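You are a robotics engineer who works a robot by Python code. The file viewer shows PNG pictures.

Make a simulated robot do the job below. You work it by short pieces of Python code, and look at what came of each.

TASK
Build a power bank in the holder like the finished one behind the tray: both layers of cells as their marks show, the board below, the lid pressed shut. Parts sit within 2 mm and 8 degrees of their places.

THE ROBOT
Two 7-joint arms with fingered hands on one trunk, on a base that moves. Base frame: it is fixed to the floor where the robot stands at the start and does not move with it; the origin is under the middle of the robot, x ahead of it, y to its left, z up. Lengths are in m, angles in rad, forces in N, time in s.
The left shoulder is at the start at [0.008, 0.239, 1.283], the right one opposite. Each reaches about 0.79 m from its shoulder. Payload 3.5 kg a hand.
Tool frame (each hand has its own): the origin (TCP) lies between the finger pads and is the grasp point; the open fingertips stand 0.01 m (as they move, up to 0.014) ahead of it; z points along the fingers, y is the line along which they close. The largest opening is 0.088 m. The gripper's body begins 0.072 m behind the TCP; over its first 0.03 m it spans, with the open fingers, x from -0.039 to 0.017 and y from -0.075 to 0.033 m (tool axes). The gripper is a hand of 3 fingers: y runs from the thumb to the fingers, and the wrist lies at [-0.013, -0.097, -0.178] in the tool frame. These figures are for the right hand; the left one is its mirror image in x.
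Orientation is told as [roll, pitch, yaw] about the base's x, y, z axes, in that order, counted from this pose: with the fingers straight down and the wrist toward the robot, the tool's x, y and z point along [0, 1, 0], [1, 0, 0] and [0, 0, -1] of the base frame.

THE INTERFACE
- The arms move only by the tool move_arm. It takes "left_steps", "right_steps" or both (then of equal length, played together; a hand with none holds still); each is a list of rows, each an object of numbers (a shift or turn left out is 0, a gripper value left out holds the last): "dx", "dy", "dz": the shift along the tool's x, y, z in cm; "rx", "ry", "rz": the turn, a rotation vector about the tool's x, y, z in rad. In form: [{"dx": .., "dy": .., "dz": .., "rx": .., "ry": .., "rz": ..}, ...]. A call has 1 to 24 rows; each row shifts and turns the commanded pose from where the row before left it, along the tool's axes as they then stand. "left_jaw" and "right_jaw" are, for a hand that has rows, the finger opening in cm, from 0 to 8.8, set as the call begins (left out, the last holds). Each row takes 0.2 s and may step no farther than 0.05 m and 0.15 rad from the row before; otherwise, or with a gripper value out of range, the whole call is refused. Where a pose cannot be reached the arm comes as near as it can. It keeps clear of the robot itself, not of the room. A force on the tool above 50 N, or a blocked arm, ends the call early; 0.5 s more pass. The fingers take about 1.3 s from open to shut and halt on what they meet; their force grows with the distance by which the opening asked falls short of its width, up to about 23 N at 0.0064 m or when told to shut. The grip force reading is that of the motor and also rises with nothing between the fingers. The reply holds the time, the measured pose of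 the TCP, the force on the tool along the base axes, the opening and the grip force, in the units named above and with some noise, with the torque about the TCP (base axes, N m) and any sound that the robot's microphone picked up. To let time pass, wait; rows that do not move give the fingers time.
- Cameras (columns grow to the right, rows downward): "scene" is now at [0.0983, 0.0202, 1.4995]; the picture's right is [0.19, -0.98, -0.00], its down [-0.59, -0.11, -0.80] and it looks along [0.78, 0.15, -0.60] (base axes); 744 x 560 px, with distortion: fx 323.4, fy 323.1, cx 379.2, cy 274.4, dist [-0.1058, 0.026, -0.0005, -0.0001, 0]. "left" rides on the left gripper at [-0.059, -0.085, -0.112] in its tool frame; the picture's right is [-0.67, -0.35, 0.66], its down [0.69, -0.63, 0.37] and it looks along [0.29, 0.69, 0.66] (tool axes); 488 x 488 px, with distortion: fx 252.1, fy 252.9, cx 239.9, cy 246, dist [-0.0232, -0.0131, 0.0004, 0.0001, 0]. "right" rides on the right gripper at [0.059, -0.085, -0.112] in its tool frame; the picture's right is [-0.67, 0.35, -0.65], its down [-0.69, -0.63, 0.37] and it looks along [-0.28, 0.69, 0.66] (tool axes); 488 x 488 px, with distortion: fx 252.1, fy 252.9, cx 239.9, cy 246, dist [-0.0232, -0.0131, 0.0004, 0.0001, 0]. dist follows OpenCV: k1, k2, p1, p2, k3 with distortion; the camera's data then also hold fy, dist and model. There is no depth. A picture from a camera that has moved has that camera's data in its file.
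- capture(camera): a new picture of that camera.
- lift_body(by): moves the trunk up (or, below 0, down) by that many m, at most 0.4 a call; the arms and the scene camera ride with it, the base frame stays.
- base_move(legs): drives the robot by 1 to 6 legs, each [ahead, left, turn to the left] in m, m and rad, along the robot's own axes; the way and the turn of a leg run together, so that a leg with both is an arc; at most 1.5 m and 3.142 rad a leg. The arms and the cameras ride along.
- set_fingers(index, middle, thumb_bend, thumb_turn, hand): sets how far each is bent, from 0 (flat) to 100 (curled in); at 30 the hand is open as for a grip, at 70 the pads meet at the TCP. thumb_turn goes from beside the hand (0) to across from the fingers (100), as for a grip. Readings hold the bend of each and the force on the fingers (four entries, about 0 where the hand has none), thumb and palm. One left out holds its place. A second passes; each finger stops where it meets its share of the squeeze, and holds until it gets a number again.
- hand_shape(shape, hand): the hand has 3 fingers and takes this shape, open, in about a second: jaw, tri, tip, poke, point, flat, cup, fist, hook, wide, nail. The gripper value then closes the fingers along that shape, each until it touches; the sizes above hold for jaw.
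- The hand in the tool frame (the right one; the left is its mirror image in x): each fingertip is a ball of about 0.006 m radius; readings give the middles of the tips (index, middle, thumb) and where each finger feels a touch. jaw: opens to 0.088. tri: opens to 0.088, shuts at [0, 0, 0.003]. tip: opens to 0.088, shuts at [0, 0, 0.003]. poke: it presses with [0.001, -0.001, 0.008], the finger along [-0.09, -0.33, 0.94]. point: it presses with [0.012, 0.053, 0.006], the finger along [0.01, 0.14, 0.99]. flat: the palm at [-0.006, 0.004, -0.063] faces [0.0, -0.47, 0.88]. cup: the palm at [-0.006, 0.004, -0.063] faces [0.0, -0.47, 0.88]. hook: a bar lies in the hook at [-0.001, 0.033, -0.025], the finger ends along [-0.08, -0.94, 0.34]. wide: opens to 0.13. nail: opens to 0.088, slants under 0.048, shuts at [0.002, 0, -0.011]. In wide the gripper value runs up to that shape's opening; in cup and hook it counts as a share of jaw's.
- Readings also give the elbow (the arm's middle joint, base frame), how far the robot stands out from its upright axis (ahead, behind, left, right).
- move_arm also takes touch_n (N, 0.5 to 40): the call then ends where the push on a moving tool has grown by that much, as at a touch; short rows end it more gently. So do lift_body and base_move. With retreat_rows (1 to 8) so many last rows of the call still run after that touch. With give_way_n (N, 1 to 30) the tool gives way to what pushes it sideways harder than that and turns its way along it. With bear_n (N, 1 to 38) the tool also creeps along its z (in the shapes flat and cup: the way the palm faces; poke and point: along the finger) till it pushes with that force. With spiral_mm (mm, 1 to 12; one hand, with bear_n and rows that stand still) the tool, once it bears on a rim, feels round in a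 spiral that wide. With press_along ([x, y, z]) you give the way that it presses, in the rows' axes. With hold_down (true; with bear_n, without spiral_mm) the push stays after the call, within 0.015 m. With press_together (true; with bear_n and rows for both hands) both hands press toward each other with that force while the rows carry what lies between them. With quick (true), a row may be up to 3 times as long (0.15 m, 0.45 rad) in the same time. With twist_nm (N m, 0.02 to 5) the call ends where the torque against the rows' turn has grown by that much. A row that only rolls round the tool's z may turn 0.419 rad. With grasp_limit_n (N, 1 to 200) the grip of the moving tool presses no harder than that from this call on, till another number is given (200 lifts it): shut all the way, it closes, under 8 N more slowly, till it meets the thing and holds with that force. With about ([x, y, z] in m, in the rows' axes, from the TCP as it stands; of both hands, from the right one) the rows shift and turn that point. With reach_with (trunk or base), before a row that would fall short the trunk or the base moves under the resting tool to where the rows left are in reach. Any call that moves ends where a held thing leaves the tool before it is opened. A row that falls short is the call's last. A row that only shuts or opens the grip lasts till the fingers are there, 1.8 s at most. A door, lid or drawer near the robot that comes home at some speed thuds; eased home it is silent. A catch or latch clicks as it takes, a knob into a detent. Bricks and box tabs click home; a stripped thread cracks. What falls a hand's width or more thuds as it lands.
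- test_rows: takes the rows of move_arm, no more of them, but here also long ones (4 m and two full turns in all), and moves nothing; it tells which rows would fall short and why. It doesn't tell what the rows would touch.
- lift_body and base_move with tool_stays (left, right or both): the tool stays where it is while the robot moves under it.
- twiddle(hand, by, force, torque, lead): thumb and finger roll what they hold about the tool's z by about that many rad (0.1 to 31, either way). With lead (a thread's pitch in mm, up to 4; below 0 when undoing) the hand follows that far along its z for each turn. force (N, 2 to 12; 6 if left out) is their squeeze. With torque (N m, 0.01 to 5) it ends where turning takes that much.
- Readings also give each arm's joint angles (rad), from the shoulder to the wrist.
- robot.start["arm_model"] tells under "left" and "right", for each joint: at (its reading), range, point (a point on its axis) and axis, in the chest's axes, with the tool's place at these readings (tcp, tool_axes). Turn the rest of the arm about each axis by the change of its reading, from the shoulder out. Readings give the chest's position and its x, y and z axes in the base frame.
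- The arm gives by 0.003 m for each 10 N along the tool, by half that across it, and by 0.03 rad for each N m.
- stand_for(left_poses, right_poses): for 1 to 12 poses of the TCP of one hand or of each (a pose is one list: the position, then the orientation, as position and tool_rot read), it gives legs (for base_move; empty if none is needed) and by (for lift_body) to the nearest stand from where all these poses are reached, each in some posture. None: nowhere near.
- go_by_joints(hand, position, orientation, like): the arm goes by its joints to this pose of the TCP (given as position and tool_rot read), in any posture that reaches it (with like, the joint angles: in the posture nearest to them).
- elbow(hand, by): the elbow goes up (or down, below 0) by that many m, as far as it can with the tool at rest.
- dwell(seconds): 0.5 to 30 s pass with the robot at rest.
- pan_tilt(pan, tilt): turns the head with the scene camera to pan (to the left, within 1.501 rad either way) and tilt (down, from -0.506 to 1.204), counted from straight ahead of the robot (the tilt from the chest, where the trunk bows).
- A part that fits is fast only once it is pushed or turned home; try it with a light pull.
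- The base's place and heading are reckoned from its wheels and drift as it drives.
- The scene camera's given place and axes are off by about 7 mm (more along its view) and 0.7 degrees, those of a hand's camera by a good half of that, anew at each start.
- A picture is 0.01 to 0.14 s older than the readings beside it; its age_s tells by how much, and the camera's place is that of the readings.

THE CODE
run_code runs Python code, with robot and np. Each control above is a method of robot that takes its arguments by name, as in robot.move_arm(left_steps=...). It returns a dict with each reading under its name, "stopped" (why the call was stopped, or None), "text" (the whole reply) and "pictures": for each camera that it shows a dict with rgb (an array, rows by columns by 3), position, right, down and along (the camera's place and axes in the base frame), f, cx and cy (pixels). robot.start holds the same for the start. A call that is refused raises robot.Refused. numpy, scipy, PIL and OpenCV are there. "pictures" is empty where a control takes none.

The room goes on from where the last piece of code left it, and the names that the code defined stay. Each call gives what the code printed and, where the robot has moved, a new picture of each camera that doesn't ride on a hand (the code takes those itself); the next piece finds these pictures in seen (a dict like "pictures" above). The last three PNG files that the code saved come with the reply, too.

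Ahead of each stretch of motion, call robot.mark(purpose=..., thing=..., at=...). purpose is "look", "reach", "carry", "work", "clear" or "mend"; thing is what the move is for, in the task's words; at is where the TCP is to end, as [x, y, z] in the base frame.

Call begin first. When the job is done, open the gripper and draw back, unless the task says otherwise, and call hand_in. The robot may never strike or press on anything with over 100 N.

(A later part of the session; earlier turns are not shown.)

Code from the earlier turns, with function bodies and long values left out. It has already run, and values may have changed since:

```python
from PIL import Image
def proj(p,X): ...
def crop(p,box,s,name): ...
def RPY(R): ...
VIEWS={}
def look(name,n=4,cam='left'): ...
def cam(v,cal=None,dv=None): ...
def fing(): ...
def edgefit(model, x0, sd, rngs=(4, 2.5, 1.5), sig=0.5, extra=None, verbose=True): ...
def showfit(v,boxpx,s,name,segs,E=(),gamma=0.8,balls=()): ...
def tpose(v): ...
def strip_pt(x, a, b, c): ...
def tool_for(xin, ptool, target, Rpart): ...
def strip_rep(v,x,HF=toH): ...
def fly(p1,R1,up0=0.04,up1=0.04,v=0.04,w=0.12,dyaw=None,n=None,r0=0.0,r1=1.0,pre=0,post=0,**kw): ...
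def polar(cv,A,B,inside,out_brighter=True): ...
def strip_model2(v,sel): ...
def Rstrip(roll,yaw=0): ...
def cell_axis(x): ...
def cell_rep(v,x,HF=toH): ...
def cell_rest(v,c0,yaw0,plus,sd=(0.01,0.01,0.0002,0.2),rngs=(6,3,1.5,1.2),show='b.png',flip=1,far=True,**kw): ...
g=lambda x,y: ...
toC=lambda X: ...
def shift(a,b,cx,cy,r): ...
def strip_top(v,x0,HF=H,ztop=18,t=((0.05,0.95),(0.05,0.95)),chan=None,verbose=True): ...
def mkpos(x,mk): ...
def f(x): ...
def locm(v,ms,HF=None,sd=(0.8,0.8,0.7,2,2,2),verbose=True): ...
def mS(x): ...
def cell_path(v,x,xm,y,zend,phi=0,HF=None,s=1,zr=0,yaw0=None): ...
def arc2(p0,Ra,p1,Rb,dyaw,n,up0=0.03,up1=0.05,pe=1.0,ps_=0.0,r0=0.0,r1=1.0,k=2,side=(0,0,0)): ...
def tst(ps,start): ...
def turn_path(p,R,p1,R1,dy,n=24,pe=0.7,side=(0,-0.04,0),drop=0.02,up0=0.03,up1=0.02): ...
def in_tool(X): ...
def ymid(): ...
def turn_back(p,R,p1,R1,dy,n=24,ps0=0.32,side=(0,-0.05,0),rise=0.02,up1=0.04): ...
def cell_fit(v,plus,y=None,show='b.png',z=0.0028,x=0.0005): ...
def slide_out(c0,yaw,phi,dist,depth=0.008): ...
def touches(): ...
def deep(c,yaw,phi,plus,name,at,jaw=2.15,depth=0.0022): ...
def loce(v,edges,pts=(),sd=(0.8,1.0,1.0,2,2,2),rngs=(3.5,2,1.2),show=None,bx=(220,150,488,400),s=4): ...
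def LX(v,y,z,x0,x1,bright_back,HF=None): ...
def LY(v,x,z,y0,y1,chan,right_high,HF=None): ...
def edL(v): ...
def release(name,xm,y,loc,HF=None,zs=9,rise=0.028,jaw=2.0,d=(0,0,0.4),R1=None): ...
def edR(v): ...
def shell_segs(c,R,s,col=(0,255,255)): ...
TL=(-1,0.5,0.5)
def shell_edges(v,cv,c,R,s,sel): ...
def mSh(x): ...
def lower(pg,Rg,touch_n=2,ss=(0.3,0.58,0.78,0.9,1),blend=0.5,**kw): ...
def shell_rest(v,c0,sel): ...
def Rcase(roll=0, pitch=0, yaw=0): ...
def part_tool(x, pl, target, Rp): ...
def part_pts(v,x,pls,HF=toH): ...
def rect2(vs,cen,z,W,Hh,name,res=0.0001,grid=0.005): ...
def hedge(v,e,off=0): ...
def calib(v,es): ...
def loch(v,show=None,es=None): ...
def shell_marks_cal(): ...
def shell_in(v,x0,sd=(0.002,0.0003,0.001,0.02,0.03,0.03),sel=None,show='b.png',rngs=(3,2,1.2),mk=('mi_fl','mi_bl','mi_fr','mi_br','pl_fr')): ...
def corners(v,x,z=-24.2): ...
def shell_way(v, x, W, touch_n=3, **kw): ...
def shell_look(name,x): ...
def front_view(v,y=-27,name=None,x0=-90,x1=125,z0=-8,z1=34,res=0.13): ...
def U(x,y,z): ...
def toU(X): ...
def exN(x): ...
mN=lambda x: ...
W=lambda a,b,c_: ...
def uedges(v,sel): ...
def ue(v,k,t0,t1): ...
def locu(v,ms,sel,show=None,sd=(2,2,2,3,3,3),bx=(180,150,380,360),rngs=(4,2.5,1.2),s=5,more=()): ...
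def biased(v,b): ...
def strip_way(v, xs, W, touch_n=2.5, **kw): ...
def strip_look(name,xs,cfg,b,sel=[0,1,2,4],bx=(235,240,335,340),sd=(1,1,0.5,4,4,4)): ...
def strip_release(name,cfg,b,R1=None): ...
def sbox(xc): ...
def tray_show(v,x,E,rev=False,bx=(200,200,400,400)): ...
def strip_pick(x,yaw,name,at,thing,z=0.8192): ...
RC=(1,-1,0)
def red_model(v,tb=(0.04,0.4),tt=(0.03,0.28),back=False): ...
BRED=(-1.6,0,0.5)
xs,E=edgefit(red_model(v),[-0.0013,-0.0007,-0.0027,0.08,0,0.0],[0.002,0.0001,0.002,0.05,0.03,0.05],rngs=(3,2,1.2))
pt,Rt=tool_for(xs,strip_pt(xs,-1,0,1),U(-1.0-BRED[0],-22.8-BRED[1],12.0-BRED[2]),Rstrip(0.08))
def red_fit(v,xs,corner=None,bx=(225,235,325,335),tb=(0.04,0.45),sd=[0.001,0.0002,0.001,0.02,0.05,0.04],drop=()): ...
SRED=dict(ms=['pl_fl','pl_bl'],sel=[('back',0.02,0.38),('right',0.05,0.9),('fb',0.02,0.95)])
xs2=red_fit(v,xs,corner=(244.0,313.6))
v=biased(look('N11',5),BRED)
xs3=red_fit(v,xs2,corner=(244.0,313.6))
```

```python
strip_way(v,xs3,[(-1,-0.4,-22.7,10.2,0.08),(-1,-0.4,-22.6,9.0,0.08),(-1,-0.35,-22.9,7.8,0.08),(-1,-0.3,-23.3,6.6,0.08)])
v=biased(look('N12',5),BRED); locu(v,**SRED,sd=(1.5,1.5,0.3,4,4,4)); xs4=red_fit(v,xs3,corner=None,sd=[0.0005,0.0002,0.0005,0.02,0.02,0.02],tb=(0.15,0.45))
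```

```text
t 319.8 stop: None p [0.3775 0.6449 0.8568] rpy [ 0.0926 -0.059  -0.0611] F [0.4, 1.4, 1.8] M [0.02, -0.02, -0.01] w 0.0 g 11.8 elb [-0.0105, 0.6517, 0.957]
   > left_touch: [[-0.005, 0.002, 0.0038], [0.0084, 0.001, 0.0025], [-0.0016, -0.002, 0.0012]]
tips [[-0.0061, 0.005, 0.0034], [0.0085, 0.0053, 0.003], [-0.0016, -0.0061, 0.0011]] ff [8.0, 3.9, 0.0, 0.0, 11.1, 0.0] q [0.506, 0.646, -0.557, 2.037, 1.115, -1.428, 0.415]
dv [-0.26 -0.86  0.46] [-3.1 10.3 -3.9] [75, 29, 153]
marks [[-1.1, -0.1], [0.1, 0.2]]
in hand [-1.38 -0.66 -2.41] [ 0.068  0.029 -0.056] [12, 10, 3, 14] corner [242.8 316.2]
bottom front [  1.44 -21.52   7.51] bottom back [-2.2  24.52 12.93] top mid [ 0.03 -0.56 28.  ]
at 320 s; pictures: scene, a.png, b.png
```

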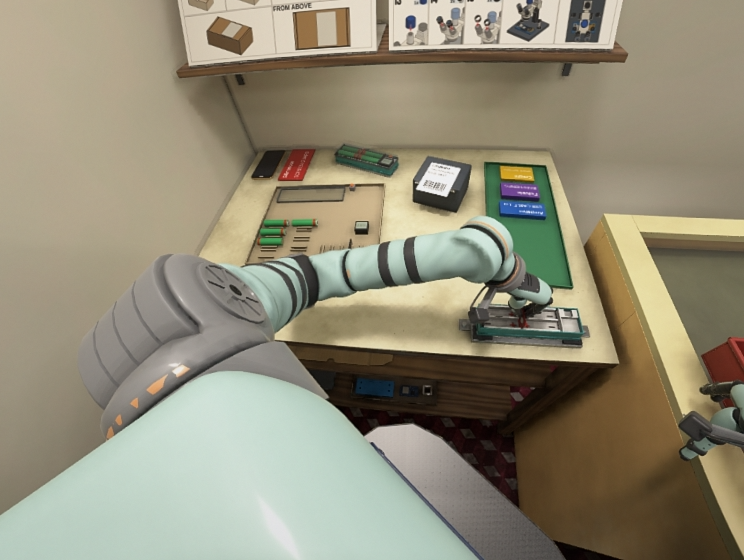

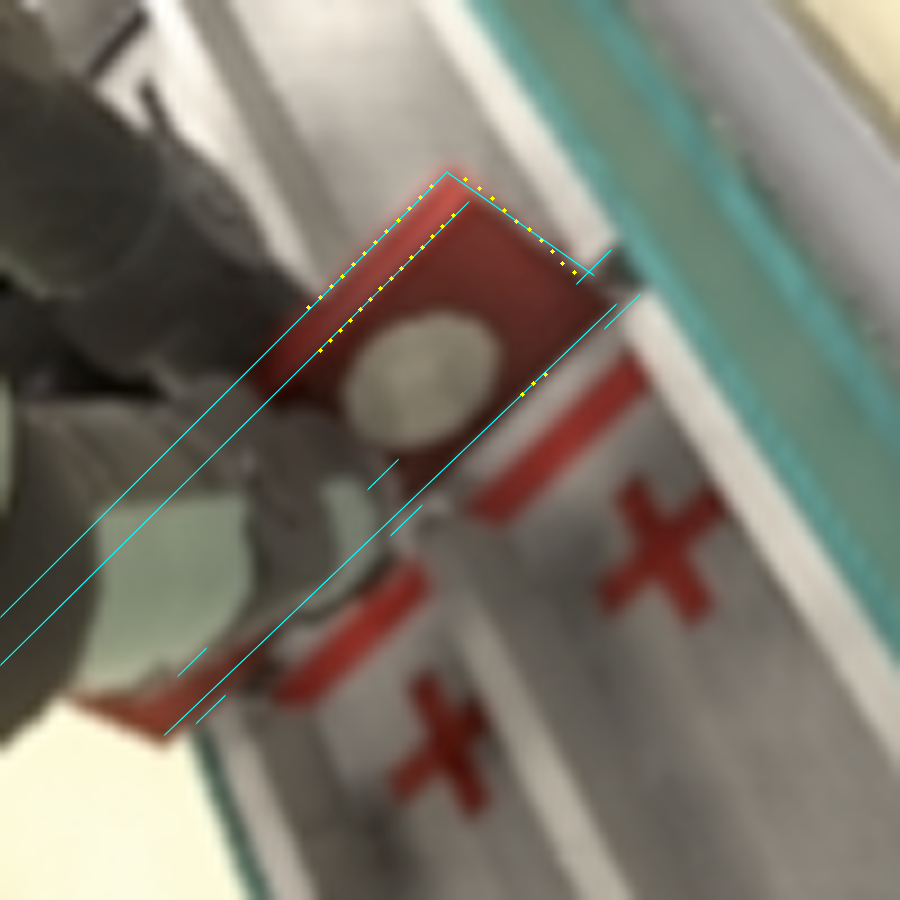

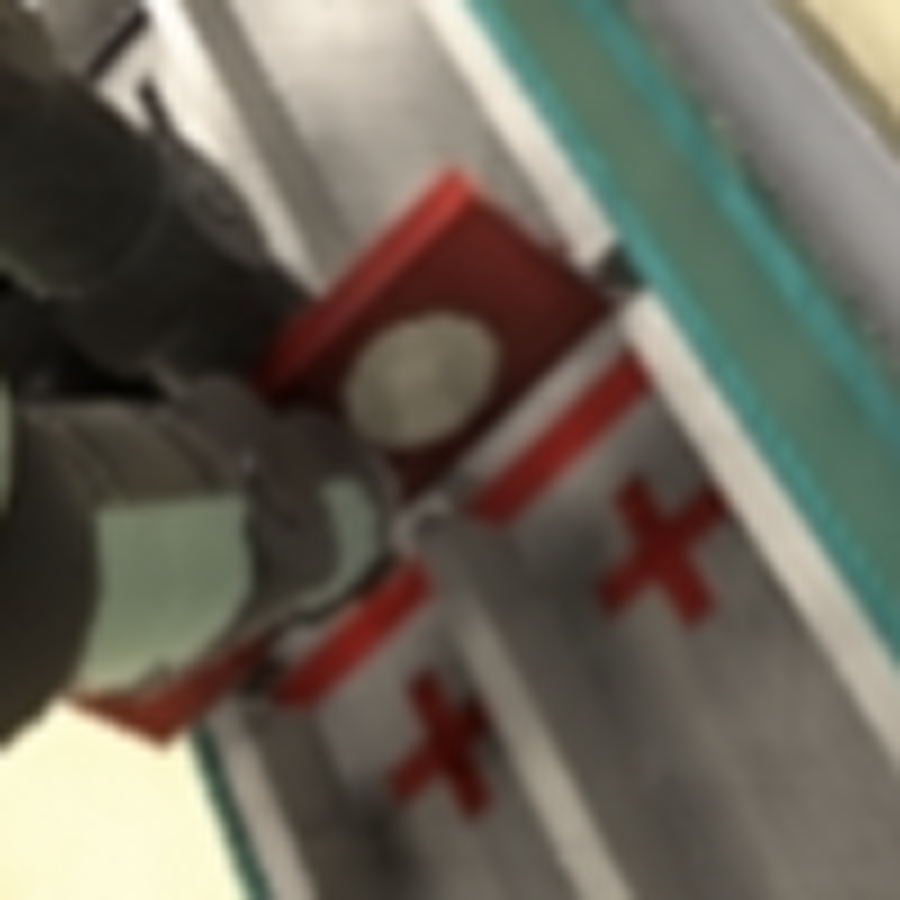

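```python
def red_model2(v,L_=(0,1,2,3,4,5,6),tb=(0.04,0.45),tk=(0.8,0.97),tv=(0.5,0.93)):
    cv=cam(v);p,R=tpose(v)
    def m(x):
        W=lambda a,b,c:p+R@strip_pt(x,a,b,c); ce=W(0,0,0.5)
        L=[(W(-1,1,0),W(1,1,0),0.03,0.28),(W(-1,1,0),W(-1,1,1),0.1,0.6),(W(-1,-1,1),W(1,-1,1),*tb),(W(-1,-1,1),W(1,-1,1),*tk),(W(1,-1,0),W(1,-1,1),*tv)]
        out=[(v,cv,A,B,t0,t1,polar(cv,A,B,ce,False),RC) for A,B,t0,t1 in L]
        A,B=W(-1,-1,0),W(1,-1,0); out.append((v,cv,A,B,0.03,0.3,polar(cv,A,B,W(0,-1,1),True),(1,0,0)))
        A,B=W(-1,-1,1),W(1,-1,1); out.append((v,cv,A,B,*tb,polar(cv,A,B,ce,True)))
        return [out[i] for i in L_]
    return m
v=VIEWS['N12']; locu(v,**SRED,sd=(1.5,1.5,0.3,3,3,3))
m=red_model2(v,(0,1,3,4,5,6)); xs4,E=edgefit(m,[-0.0012,-0.0007,-0.002,0.05,0.0,-0.03],[0.002,0.0003,0.002,0.1,0.1,0.1],rngs=(3,1.5,1.0)); strip_rep(v,xs4,toU)
sl=[(U(a,b,9.2),U(a,b*1.17,9.2)) for a in(-2.2,2.2) for b in(-20.6,20.6)]+[(U(a,-1.7,9.2),U(a,1.7,9.2)) for a in(-2.2,2.2)]
showfit(v,np.array((225,235,325,335)),9,'a.png',[(e[2],e[3]) for e in m(xs4)]+sl,E)
showfit(v,np.array((275,250,310,285)),25,'b.png',[],gamma=0.6)
r=robot.dwell(seconds=0.6); print([l for l in r['text'].split('\n') if 'left_mean' in l or 'left_touch' in l or 'left_moment' in l])
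```

```text
dv [-0.29 -0.91  0.47] [-1.4  9.4 -3.7] [75, 29, 153]
marks [[-1.1, -0.1], [0.1, 0.2]]
fit [-0.0016 -0.0008 -0.0024  0.0981  0.0588 -0.0931] sd [0.0002 0.0003 0.0004 0.008  0.0131 0.0106] rms 0.15 [12, 6, 7, 5, 14, 19]
bottom front [  1.6  -21.15   6.81] bottom back [-3.76 24.52 13.7 ] top mid [-0.11 -0.87 27.95]
['left_mean force: [0.53, 0.81, 0.87]', 'left_moment: [0.02, 0.03, -0.03]', 'left_touch: [[-0.0036, 0.002, 0.0033], [0.0075, 0.0009, 0.0032], [-0.0001, -0.0023, 0.002]]']
at 320 s; pictures: scene, a.png, b.png
```

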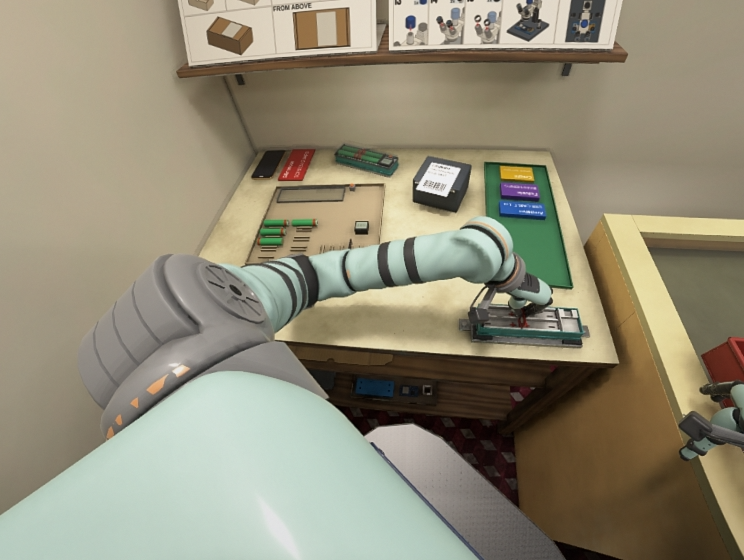

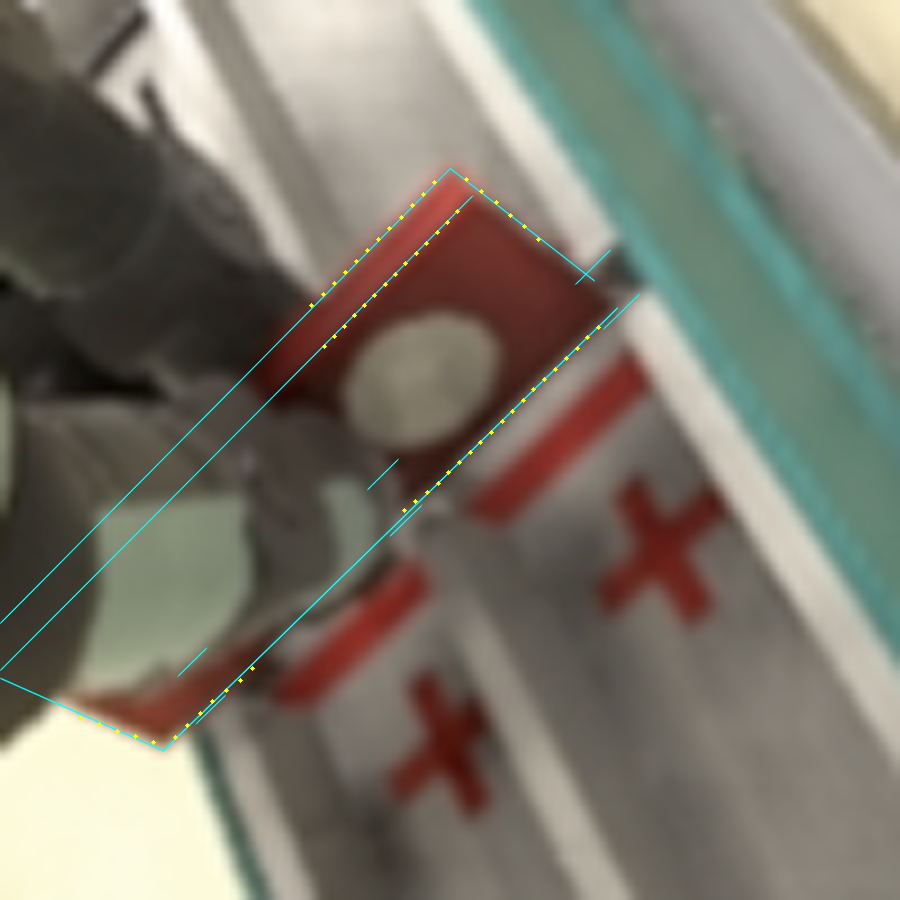

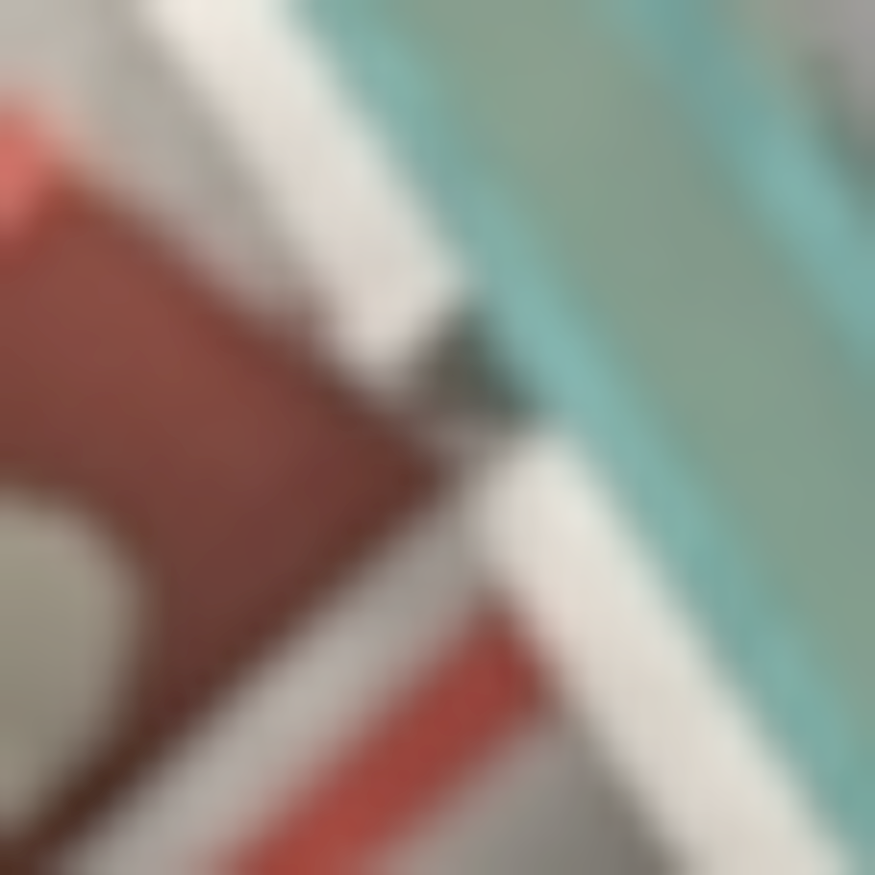

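```python
def red_look(name,xs,L_=(0,1,3,4,5,6),**kw):
    v=biased(look(name,5),BRED); locu(v,**SRED,sd=(1.5,1.5,0.3,3,3,3))
    m=red_model2(v,L_,**kw); x,E=edgefit(m,xs,[0.001,0.0002,0.001,0.05,0.05,0.06],rngs=(3,1.5,1.0),verbose=False)
    print('in hand',(x[:3]*1000).round(2),x[3:].round(3),[len(e) for e in E]); strip_rep(v,x,toU)
    sl=[(U(a,b,9.2),U(a,b*1.17,9.2)) for a in(-2.2,2.2) for b in(-20.6,20.6)]+[(U(a,-1.7,9.2),U(a,1.7,9.2)) for a in(-2.2,2.2)]
    showfit(v,np.array((225,235,325,335)),9,'a.png',[(e[2],e[3]) for e in m(x)]+sl,E); crop(v,(225,235,325,335),9,'b.png'); return v,x
robot.mark(purpose='mend',thing='red contact strip',at=np.round(U(0,0,19),4).tolist())
strip_way(v,xs4,[(-1,1.3,-20.0,7.4,0.15,0.1),(-1,0.4,-19.8,7.4,0.15,0.045),(-1,-0.2,-19.9,7.3,0.15,0.0)])
v,xs5=red_look('N13',xs4)
```

```text
t 322.1 stop: None p [0.3778 0.6452 0.8564] rpy [ 0.0921 -0.1001 -0.1796] F [-0.6, -0.1, -0.8] M [0.03, -0.01, -0.01] w 0.0 g 11.6 elb [-0.0185, 0.6555, 0.9573]
   > left_touch: [[-0.0027, 0.0024, 0.0038], [0.0075, 0.0014, 0.0028], [0.0009, -0.0021, 0.0019]]
tips [[-0.002, 0.0057, 0.003], [0.0085, 0.0053, 0.003], [-0.0004, -0.0059, 0.0019]] ff [8.4, 3.5, 0.1, 0.0, 11.6, 0.0] q [0.504, 0.684, -0.55, 2.007, 1.204, -1.319, 0.223]
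dv [0.06 0.23 0.44] [-1.2  9.1 -2.9] [76, 25, 148]
marks [[-0.9, 0.4], [-0.0, -0.0]]
in hand [-0.29 -0.77 -2.64] [ 0.097  0.03  -0.109] [12, 6, 7, 5, 14, 19]
bottom front [  0.75 -19.01   7.4 ] bottom back [-0.15 27.18 12.65] top mid [ 0.24  2.06 27.81]
at 322 s; pictures: scene, a.png, b.png
```

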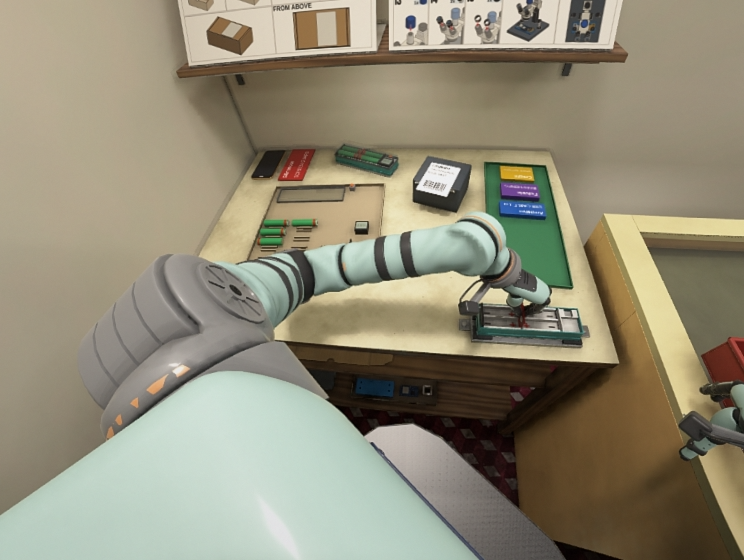

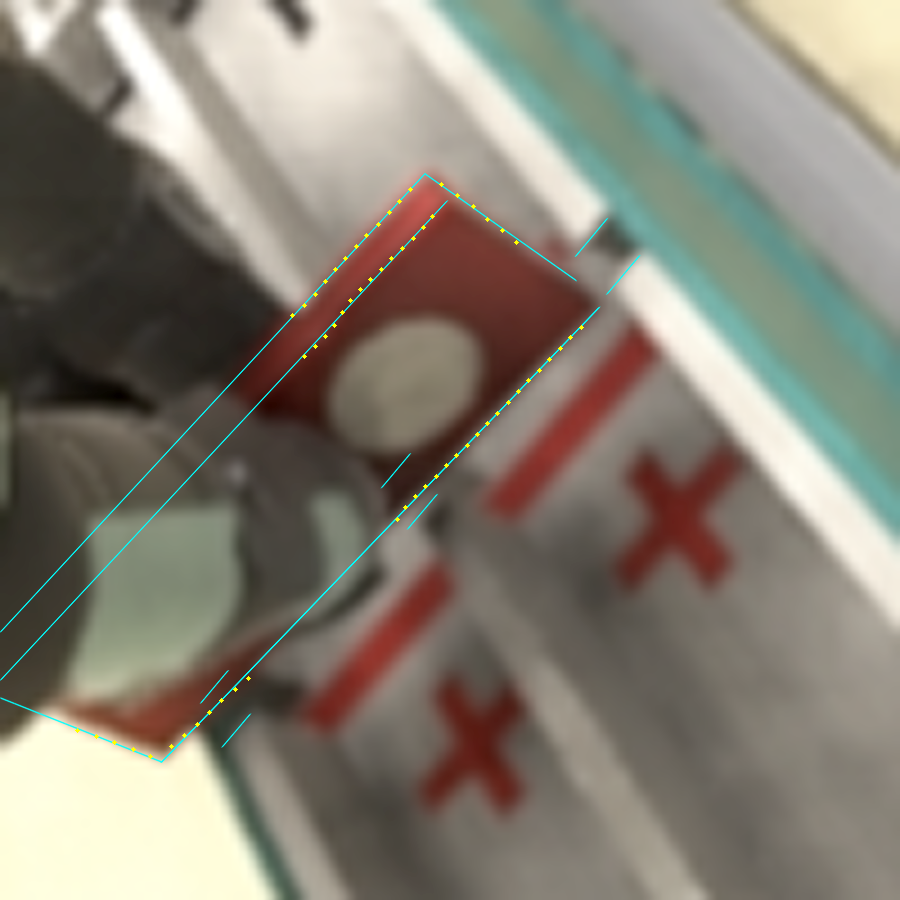

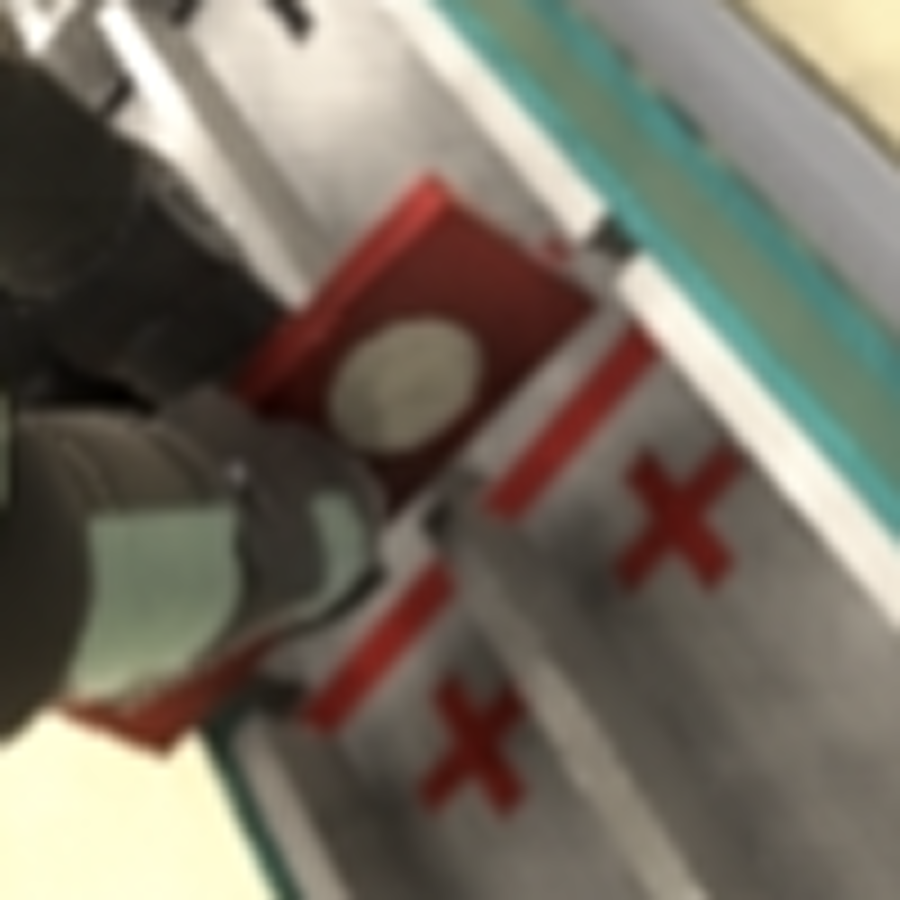

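```python
strip_way(v,xs5,[(-1,-0.2,-19.3,7.5,0.115,0),(-1,-0.3,-20.3,7.1,0.115,0),(-1,-0.3,-21.6,6.8,0.11,0),(-1,-0.3,-22.9,6.6,0.1,0)],touch_n=2)
v,xs6=red_look('N14',xs5)
```

```text
t 323.7 stop: stopped in row 4 (left hand): the force on the tool changed by as much as was asked; the commanded pose now lies on the row's line, as far along as the tool got p [0.3757 0.6432 0.857 ] rpy [ 0.0945 -0.0903 -0.1946] F [0.0, 0.2, 1.5] M [-0.02, 0.01, 0.0] w 0.0 g 11.6 elb [-0.0154, 0.6572, 0.9628]
   > left_touch: [[-0.0032, 0.0021, 0.0027], [0.0079, 0.0007, 0.0031], [0.0007, -0.0011, 0.0025]]
   > stopped in row 4 (left hand): the force on the tool changed by as much as was asked; the commanded pose now lies on the row's line, as far along as the tool got
tips [[-0.002, 0.0057, 0.003], [0.0085, 0.0053, 0.003], [0.0004, -0.006, 0.0019]] ff [8.3, 3.7, 0.1, 0.0, 11.5, 0.0] q [0.513, 0.688, -0.559, 2.009, 1.22, -1.328, 0.218]
dv [ 0.99 -0.32  0.05] [-0.8 10.4 -1.5] [75, 23, 145]
marks [[-0.7, 0.8], [0.0, -0.1]]
in hand [-0.04 -0.77 -2.72] [ 0.1    0.05  -0.093] [12, 6, 7, 5, 14, 19]
bottom front [ -1.03 -20.96   7.23] bottom back [-0.57 25.1  13.63] top mid [-0.67 -0.39 28.16]
at 324 s; pictures: scene, a.png, b.png
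```

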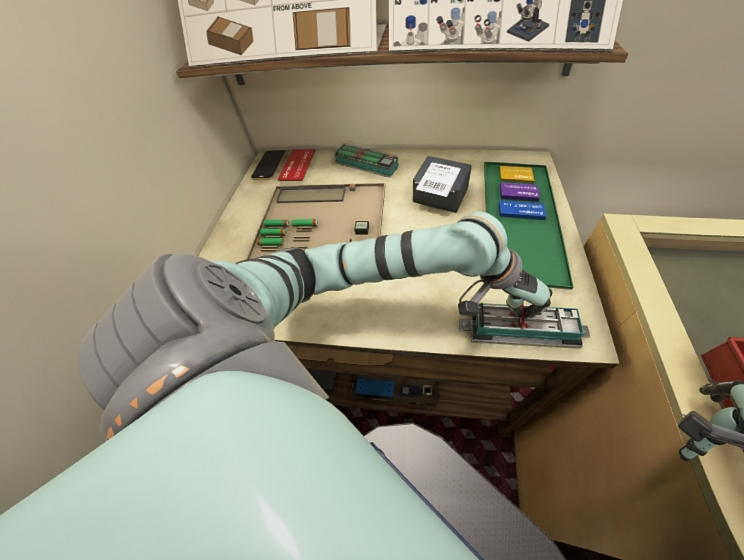

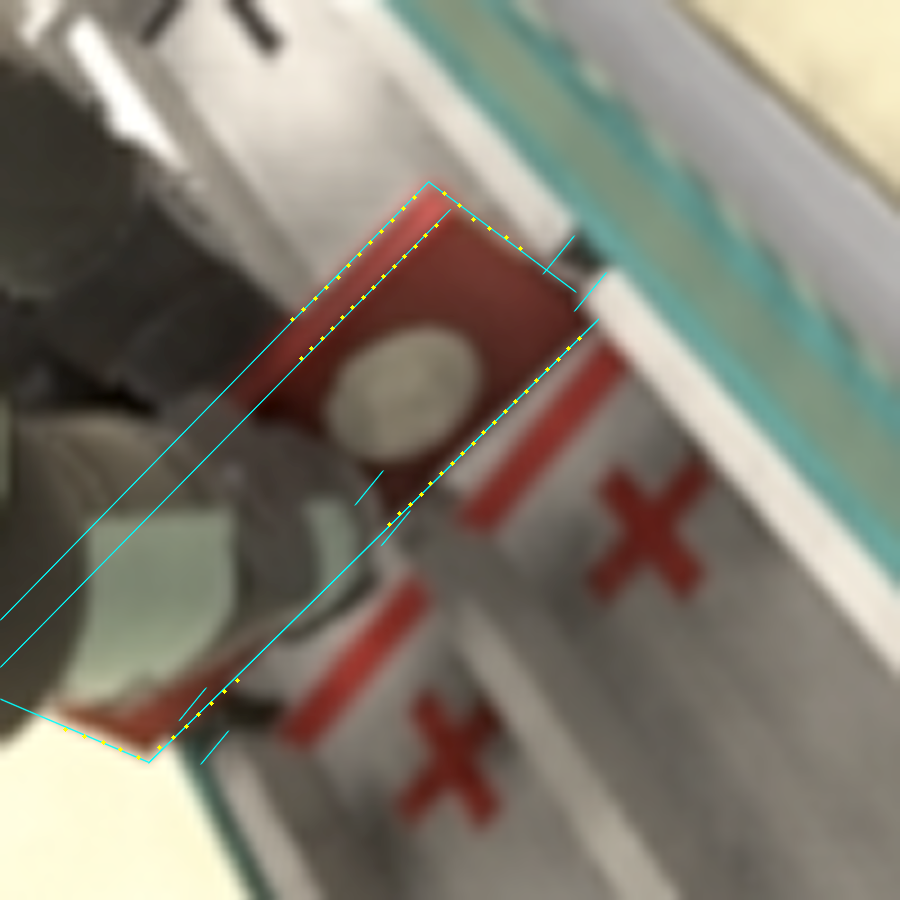

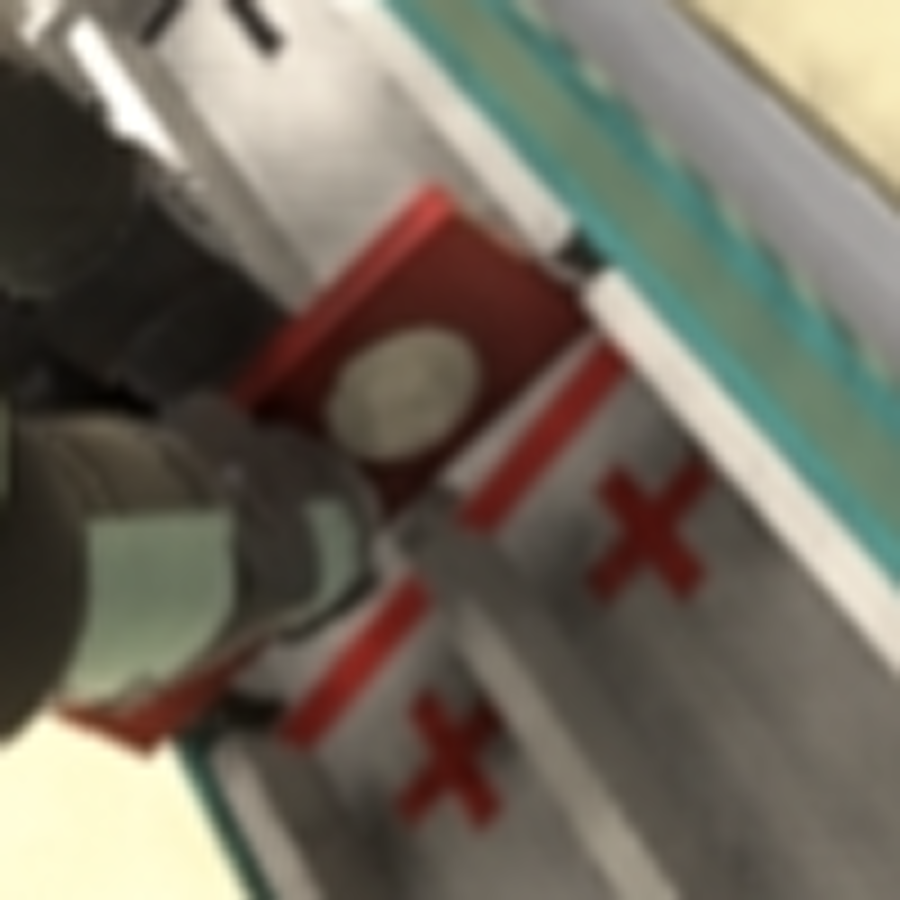

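```python
strip_way(v,xs6,[(-1,-0.7,-20.4,7.4,0.13,0),(-1,0.05,-20.5,7.3,0.125,0)],touch_n=3)
v,xs7=red_look('N15',xs6)
```

```text
t 324.5 stop: None p [0.3774 0.6438 0.8562] rpy [ 0.0762 -0.1018 -0.1884] F [-0.3, 0.0, -0.1] M [-0.02, 0.0, -0.01] w 0.0 g 12.0 elb [-0.0178, 0.6552, 0.9636]
   > left_touch: [[-0.0051, 0.0014, 0.0033], [0.0093, 0.002, 0.0032], [0.0008, -0.0014, 0.0021]]
tips [[-0.0059, 0.0042, 0.0029], [0.0092, 0.0062, 0.0042], [0.0004, -0.006, 0.0019]] ff [6.3, 4.5, 0.0, 0.0, 10.8, 0.0] q [0.508, 0.688, -0.55, 2.0, 1.23, -1.311, 0.209]
dv [ 0.77 -0.02  0.44] [-0.9  8.2 -0. ] [76, 21, 147]
marks [[-0.3, 1.2], [0.0, -0.1]]
in hand [-0.23 -0.79 -2.2 ] [0.086 0.019 0.098] [12, 6, 1, 0, 13, 19]
bottom front [ -3.48 -20.56   7.09] bottom back [ 5.54 24.83 11.59] top mid [ 0.69  0.44 27.16]
at 324 s; pictures: scene, a.png, b.png
```

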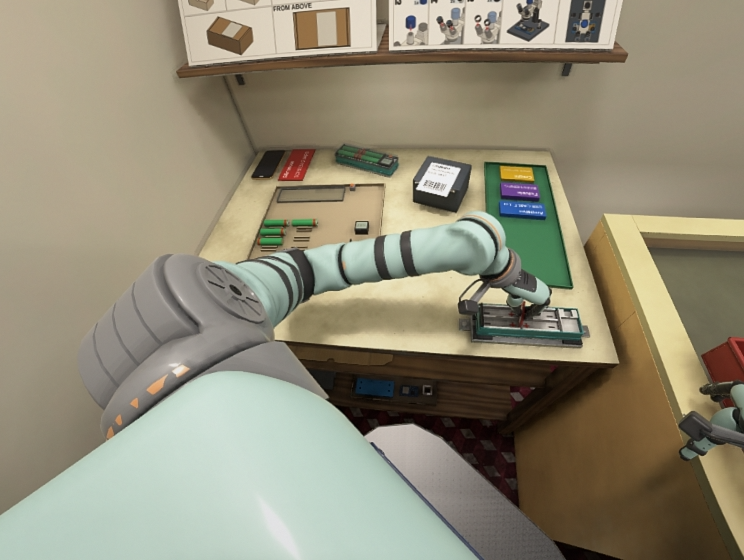

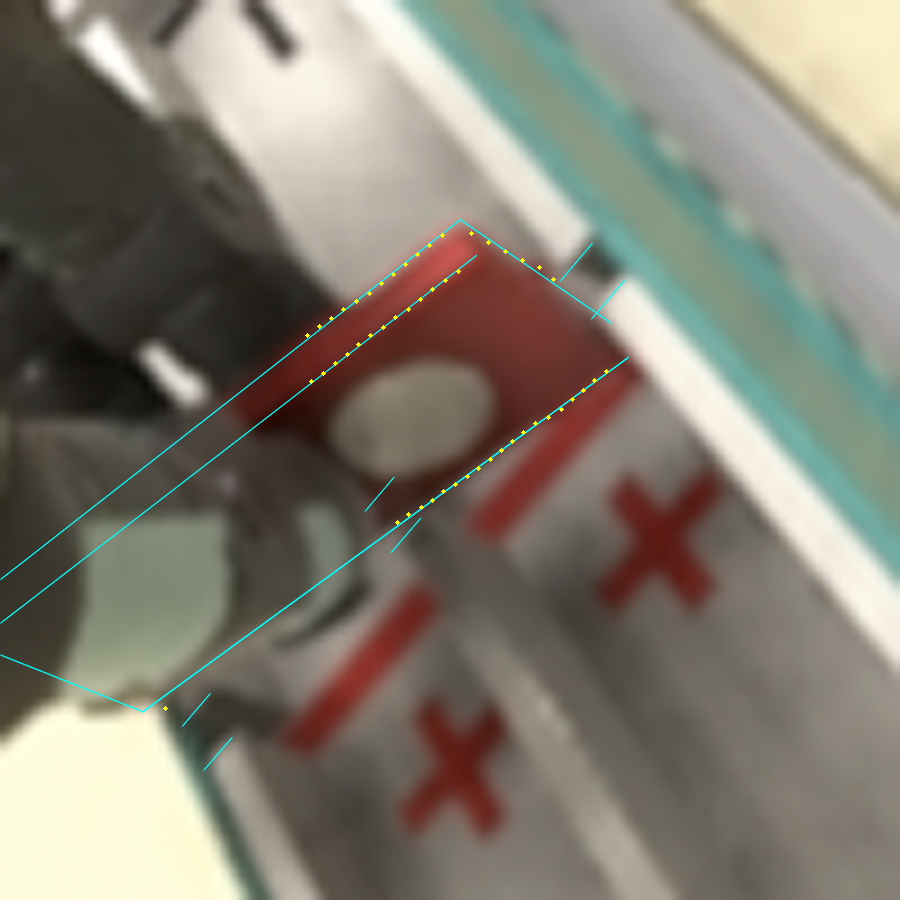

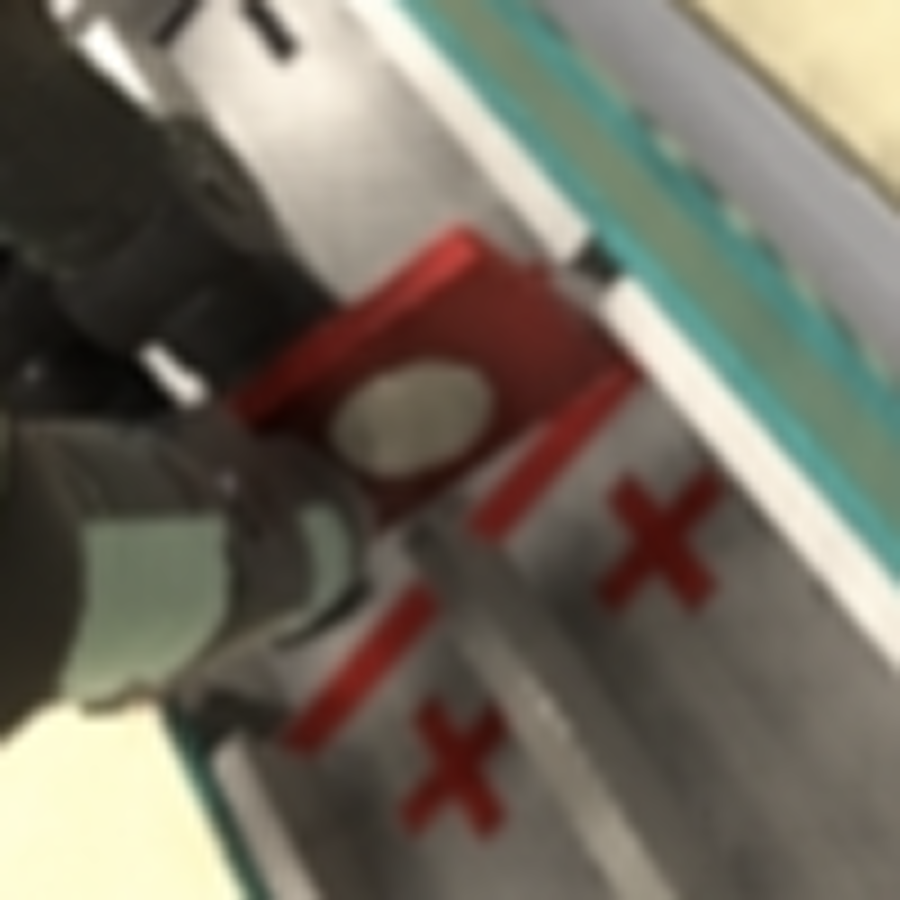

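```python
xs7,E=edgefit(red_model2(v,(0,1,5,6)),xs7,[0.001,0.0002,0.001,0.05,0.03,0.06],rngs=(2,1.0)); strip_rep(v,xs7,toU)
strip_way(v,xs7,[(-1,-2.9,-19.8,7.7,0.11,-0.16),(-1,-1.4,-19.6,7.7,0.115,-0.08),(-1,-0.3,-19.7,7.6,0.115,-0.015),(-1,0.0,-19.7,7.6,0.115,0)],touch_n=3)
v,xs8=red_look('N16',xs7,(0,1,5,6))
```

```text
fit [-0.0003 -0.0008 -0.0024  0.0848  0.0066  0.1191] sd [0.0002 0.0002 0.0003 0.007  0.0268 0.0221] rms 0.19 [12, 6, 13, 19]
bottom front [ -3.99 -20.78   7.52] bottom back [ 6.   24.46 11.5 ] top mid [ 0.68  0.35 27.34]
t 325.8 stop: None p [0.3764 0.6457 0.8567] rpy [ 0.1074 -0.1112  0.0294] F [0.3, -0.5, -0.3] M [-0.01, 0.02, 0.0] w 0.0 g 11.2 elb [-0.0182, 0.6384, 0.9447]
   > left_touch: [[-0.006, 0.0009, 0.0027], [0.0089, 0.0019, 0.0025], [-0.0004, -0.0023, 0.003]]
tips [[-0.0059, 0.0042, 0.0029], [0.0092, 0.0062, 0.0042], [0.0004, -0.006, 0.0019]] ff [6.5, 4.1, 0.0, 0.1, 10.8, 0.0] q [0.456, 0.628, -0.548, 2.077, 0.983, -1.398, 0.49]
dv [ 0.8  -0.74 -0.52] [-1.7 10.2 -9.4] [75, 29, 157]
marks [[-0.6, -0.1], [0.8, 0.1]]
in hand [-1.61 -0.8  -1.71] [ 0.076 -0.109  0.174] [11, 7, 12, 18]
bottom front [ -1.45 -23.13   8.06] bottom back [ 1.64 23.27  8.37] top mid [-0.17 -0.03 26.11]
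at 326 s; pictures: scene, a.png, b.png
```

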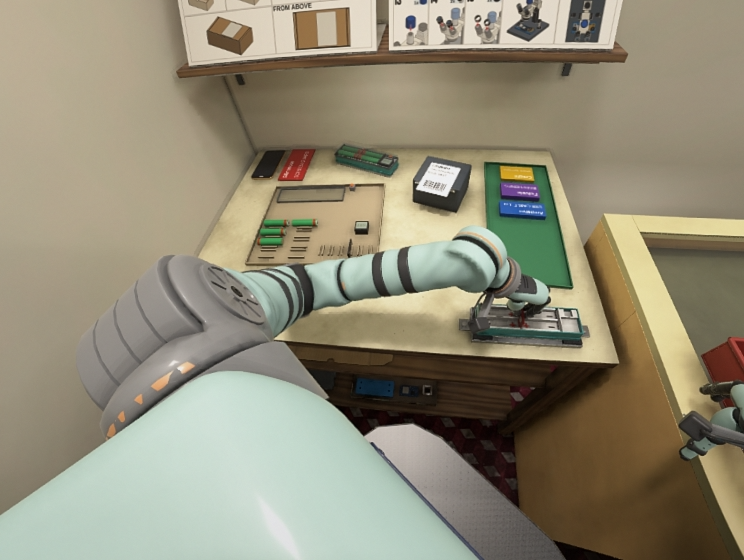

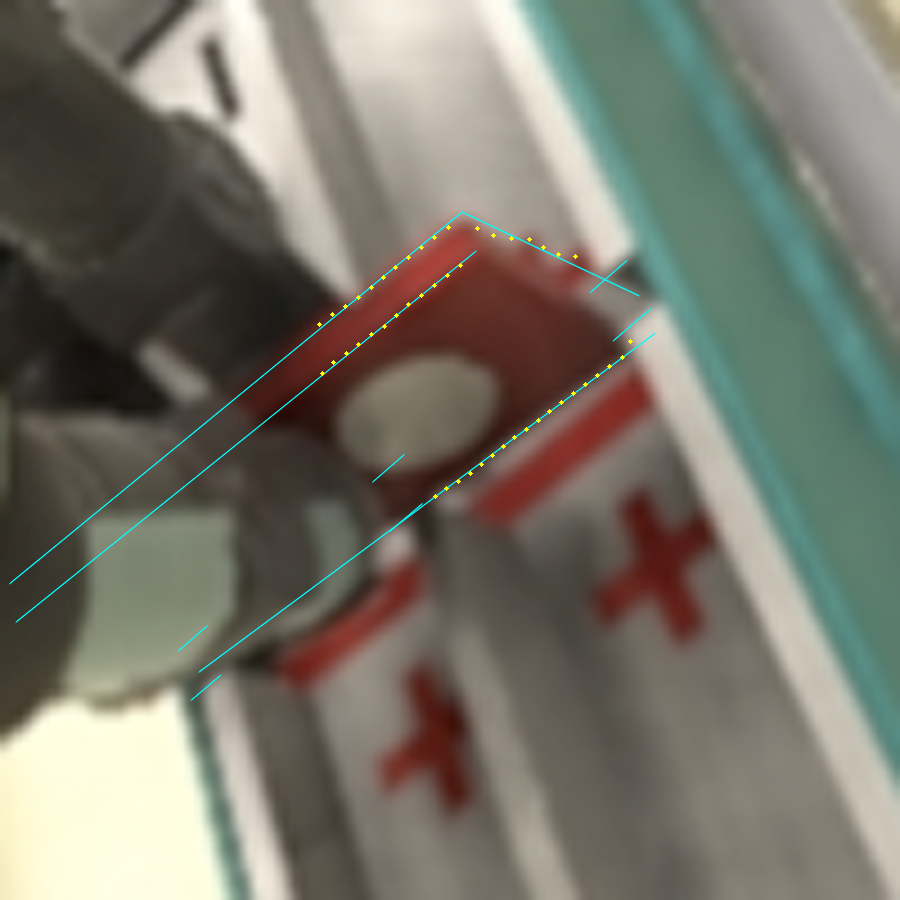

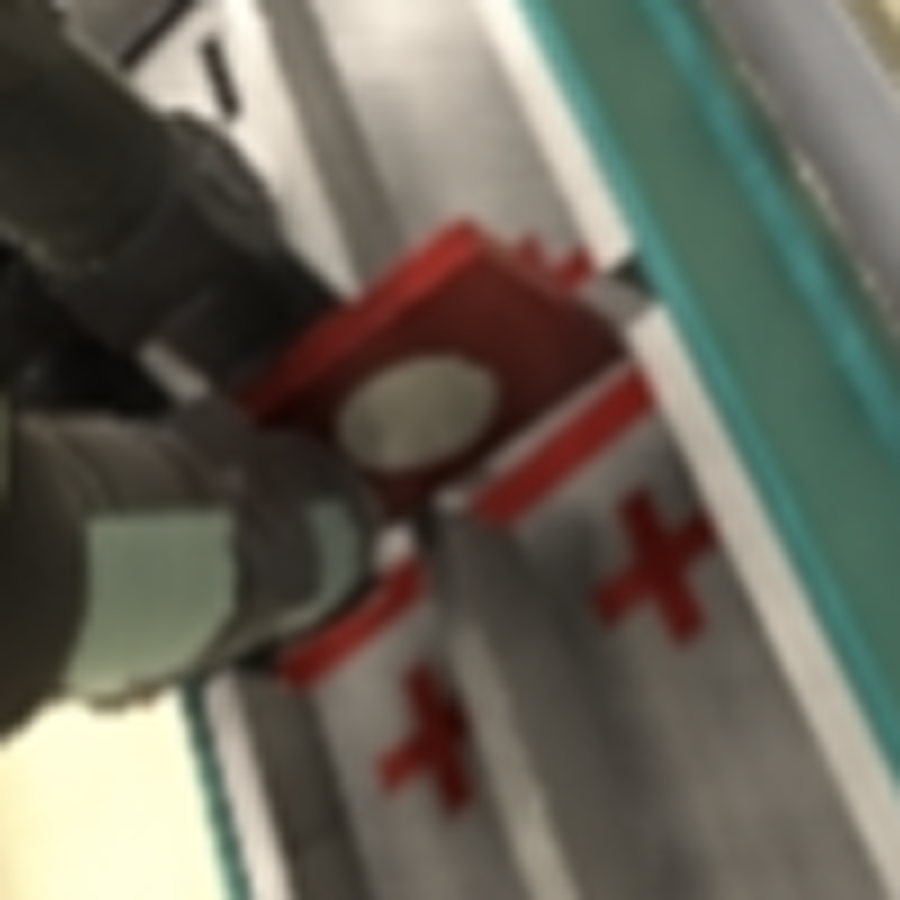

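```python
for k,x0 in(('N12',xs4),('N13',xs5),('N14',xs6)):
    w=VIEWS[k]; cv=cam(w);p,R=tpose(w)
    x,E=edgefit(red_model2(w,(0,1,3,4,5,6)),x0,[0.003,0.003,0.003,0.1,0.1,0.1],rngs=(2,1.0))
    def m(x):
        W=lambda a,b,c:p+R@strip_pt(x,a,b,c); ce=W(0,0,0.5)
        L=[(W(-1,1,0),W(1,1,0),0.03,0.25),(W(-1,1,0),W(-1,1,1),0.1,0.6),(W(-1,-1,1),W(1,-1,1),0.06,0.4),(W(-1,-1,1),W(1,-1,1),0.93,0.98),(W(1,-1,0),W(1,-1,1),0.55,0.93)]
        return [(w,cv,A,B,t0,t1,polar(cv,A,B,ce),(0,1,0)) for A,B,t0,t1 in L]
    x,E=edgefit(m,x0,[0.003,0.003,0.003,0.1,0.1,0.1],rngs=(2,1.0))
for k in('N3','N4'):
    w=VIEWS[k]; x,E=edgefit(strip_model2(w,[0,1,2,4]),xs2*0+[0.0003,-0.0001,-0.0006,0,-0.015,-0.064],[0.003,0.003,0.003,0.1,0.1,0.1],rngs=(2,1.0))
w=VIEWS['N2']; x,E=edgefit(strip_model2(w,[0,1,2,3,4]),[0.0003,-0.0001,-0.0006,0,-0.015,-0.064],[0.003,0.003,0.003,0.1,0.1,0.1],rngs=(2,1.0))
v=VIEWS['N16']; Image.fromarray(v['rgb'][150:488,180:440]).resize((1040,1352),Image.BICUBIC).save('a.png'); print(TL)
```

```text
fit [-0.0019 -0.0016 -0.0033  0.0885  0.0454 -0.0819] sd [0.0003 0.001  0.0012 0.0145 0.022  0.0179] rms 0.14 [12, 6, 7, 5, 14, 19]
fit [-0.0012 -0.0002 -0.0017  0.1074  0.0522 -0.0856] sd [0.0004 0.0012 0.0014 0.0209 0.0235 0.0199] rms 0.07 [11, 6, 16, 2, 5]
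fit [-0.0002 -0.0006 -0.0025  0.0993  0.0308 -0.1101] sd [0.0004 0.001  0.0012 0.0156 0.021  0.0178] rms 0.17 [12, 6, 7, 5, 13, 19]
fit [ 0.0001  0.0001 -0.0016  0.1046  0.0243 -0.1019] sd [0.0004 0.0012 0.0014 0.0224 0.024  0.0206] rms 0.12 [11, 6, 16, 2, 5]
fit [-0.     -0.0008 -0.0027  0.1     0.0501 -0.0929] sd [0.0004 0.001  0.0012 0.0146 0.0208 0.0174] rms 0.14 [12, 6, 7, 5, 14, 19]
fit [ 0.0004 -0.0003 -0.0021  0.0941  0.04   -0.0771] sd [0.0005 0.0013 0.0016 0.0227 0.0253 0.021 ] rms 0.21 [11, 6, 16, 1, 5]
fit [ 0.0001 -0.0006 -0.0013 -0.0125 -0.0195 -0.0587] sd [0.0004 0.0012 0.0015 0.0164 0.0183 0.0158] rms 0.26 [11, 8, 21, 2]
fit [ 0.0002 -0.0004 -0.0009 -0.008  -0.0223 -0.061 ] sd [0.0004 0.0012 0.0015 0.0168 0.0187 0.016 ] rms 0.28 [11, 9, 21, 2]
fit [ 0.0005  0.0006 -0.0004  0.0039  0.022  -0.0813] sd [0.0004 0.0013 0.0015 0.0189 0.0257 0.0193] rms 0.26 [11, 9, 19, 3, 2]
(-1, 0.5, 0.5)
at 326 s; pictures: a.png
```

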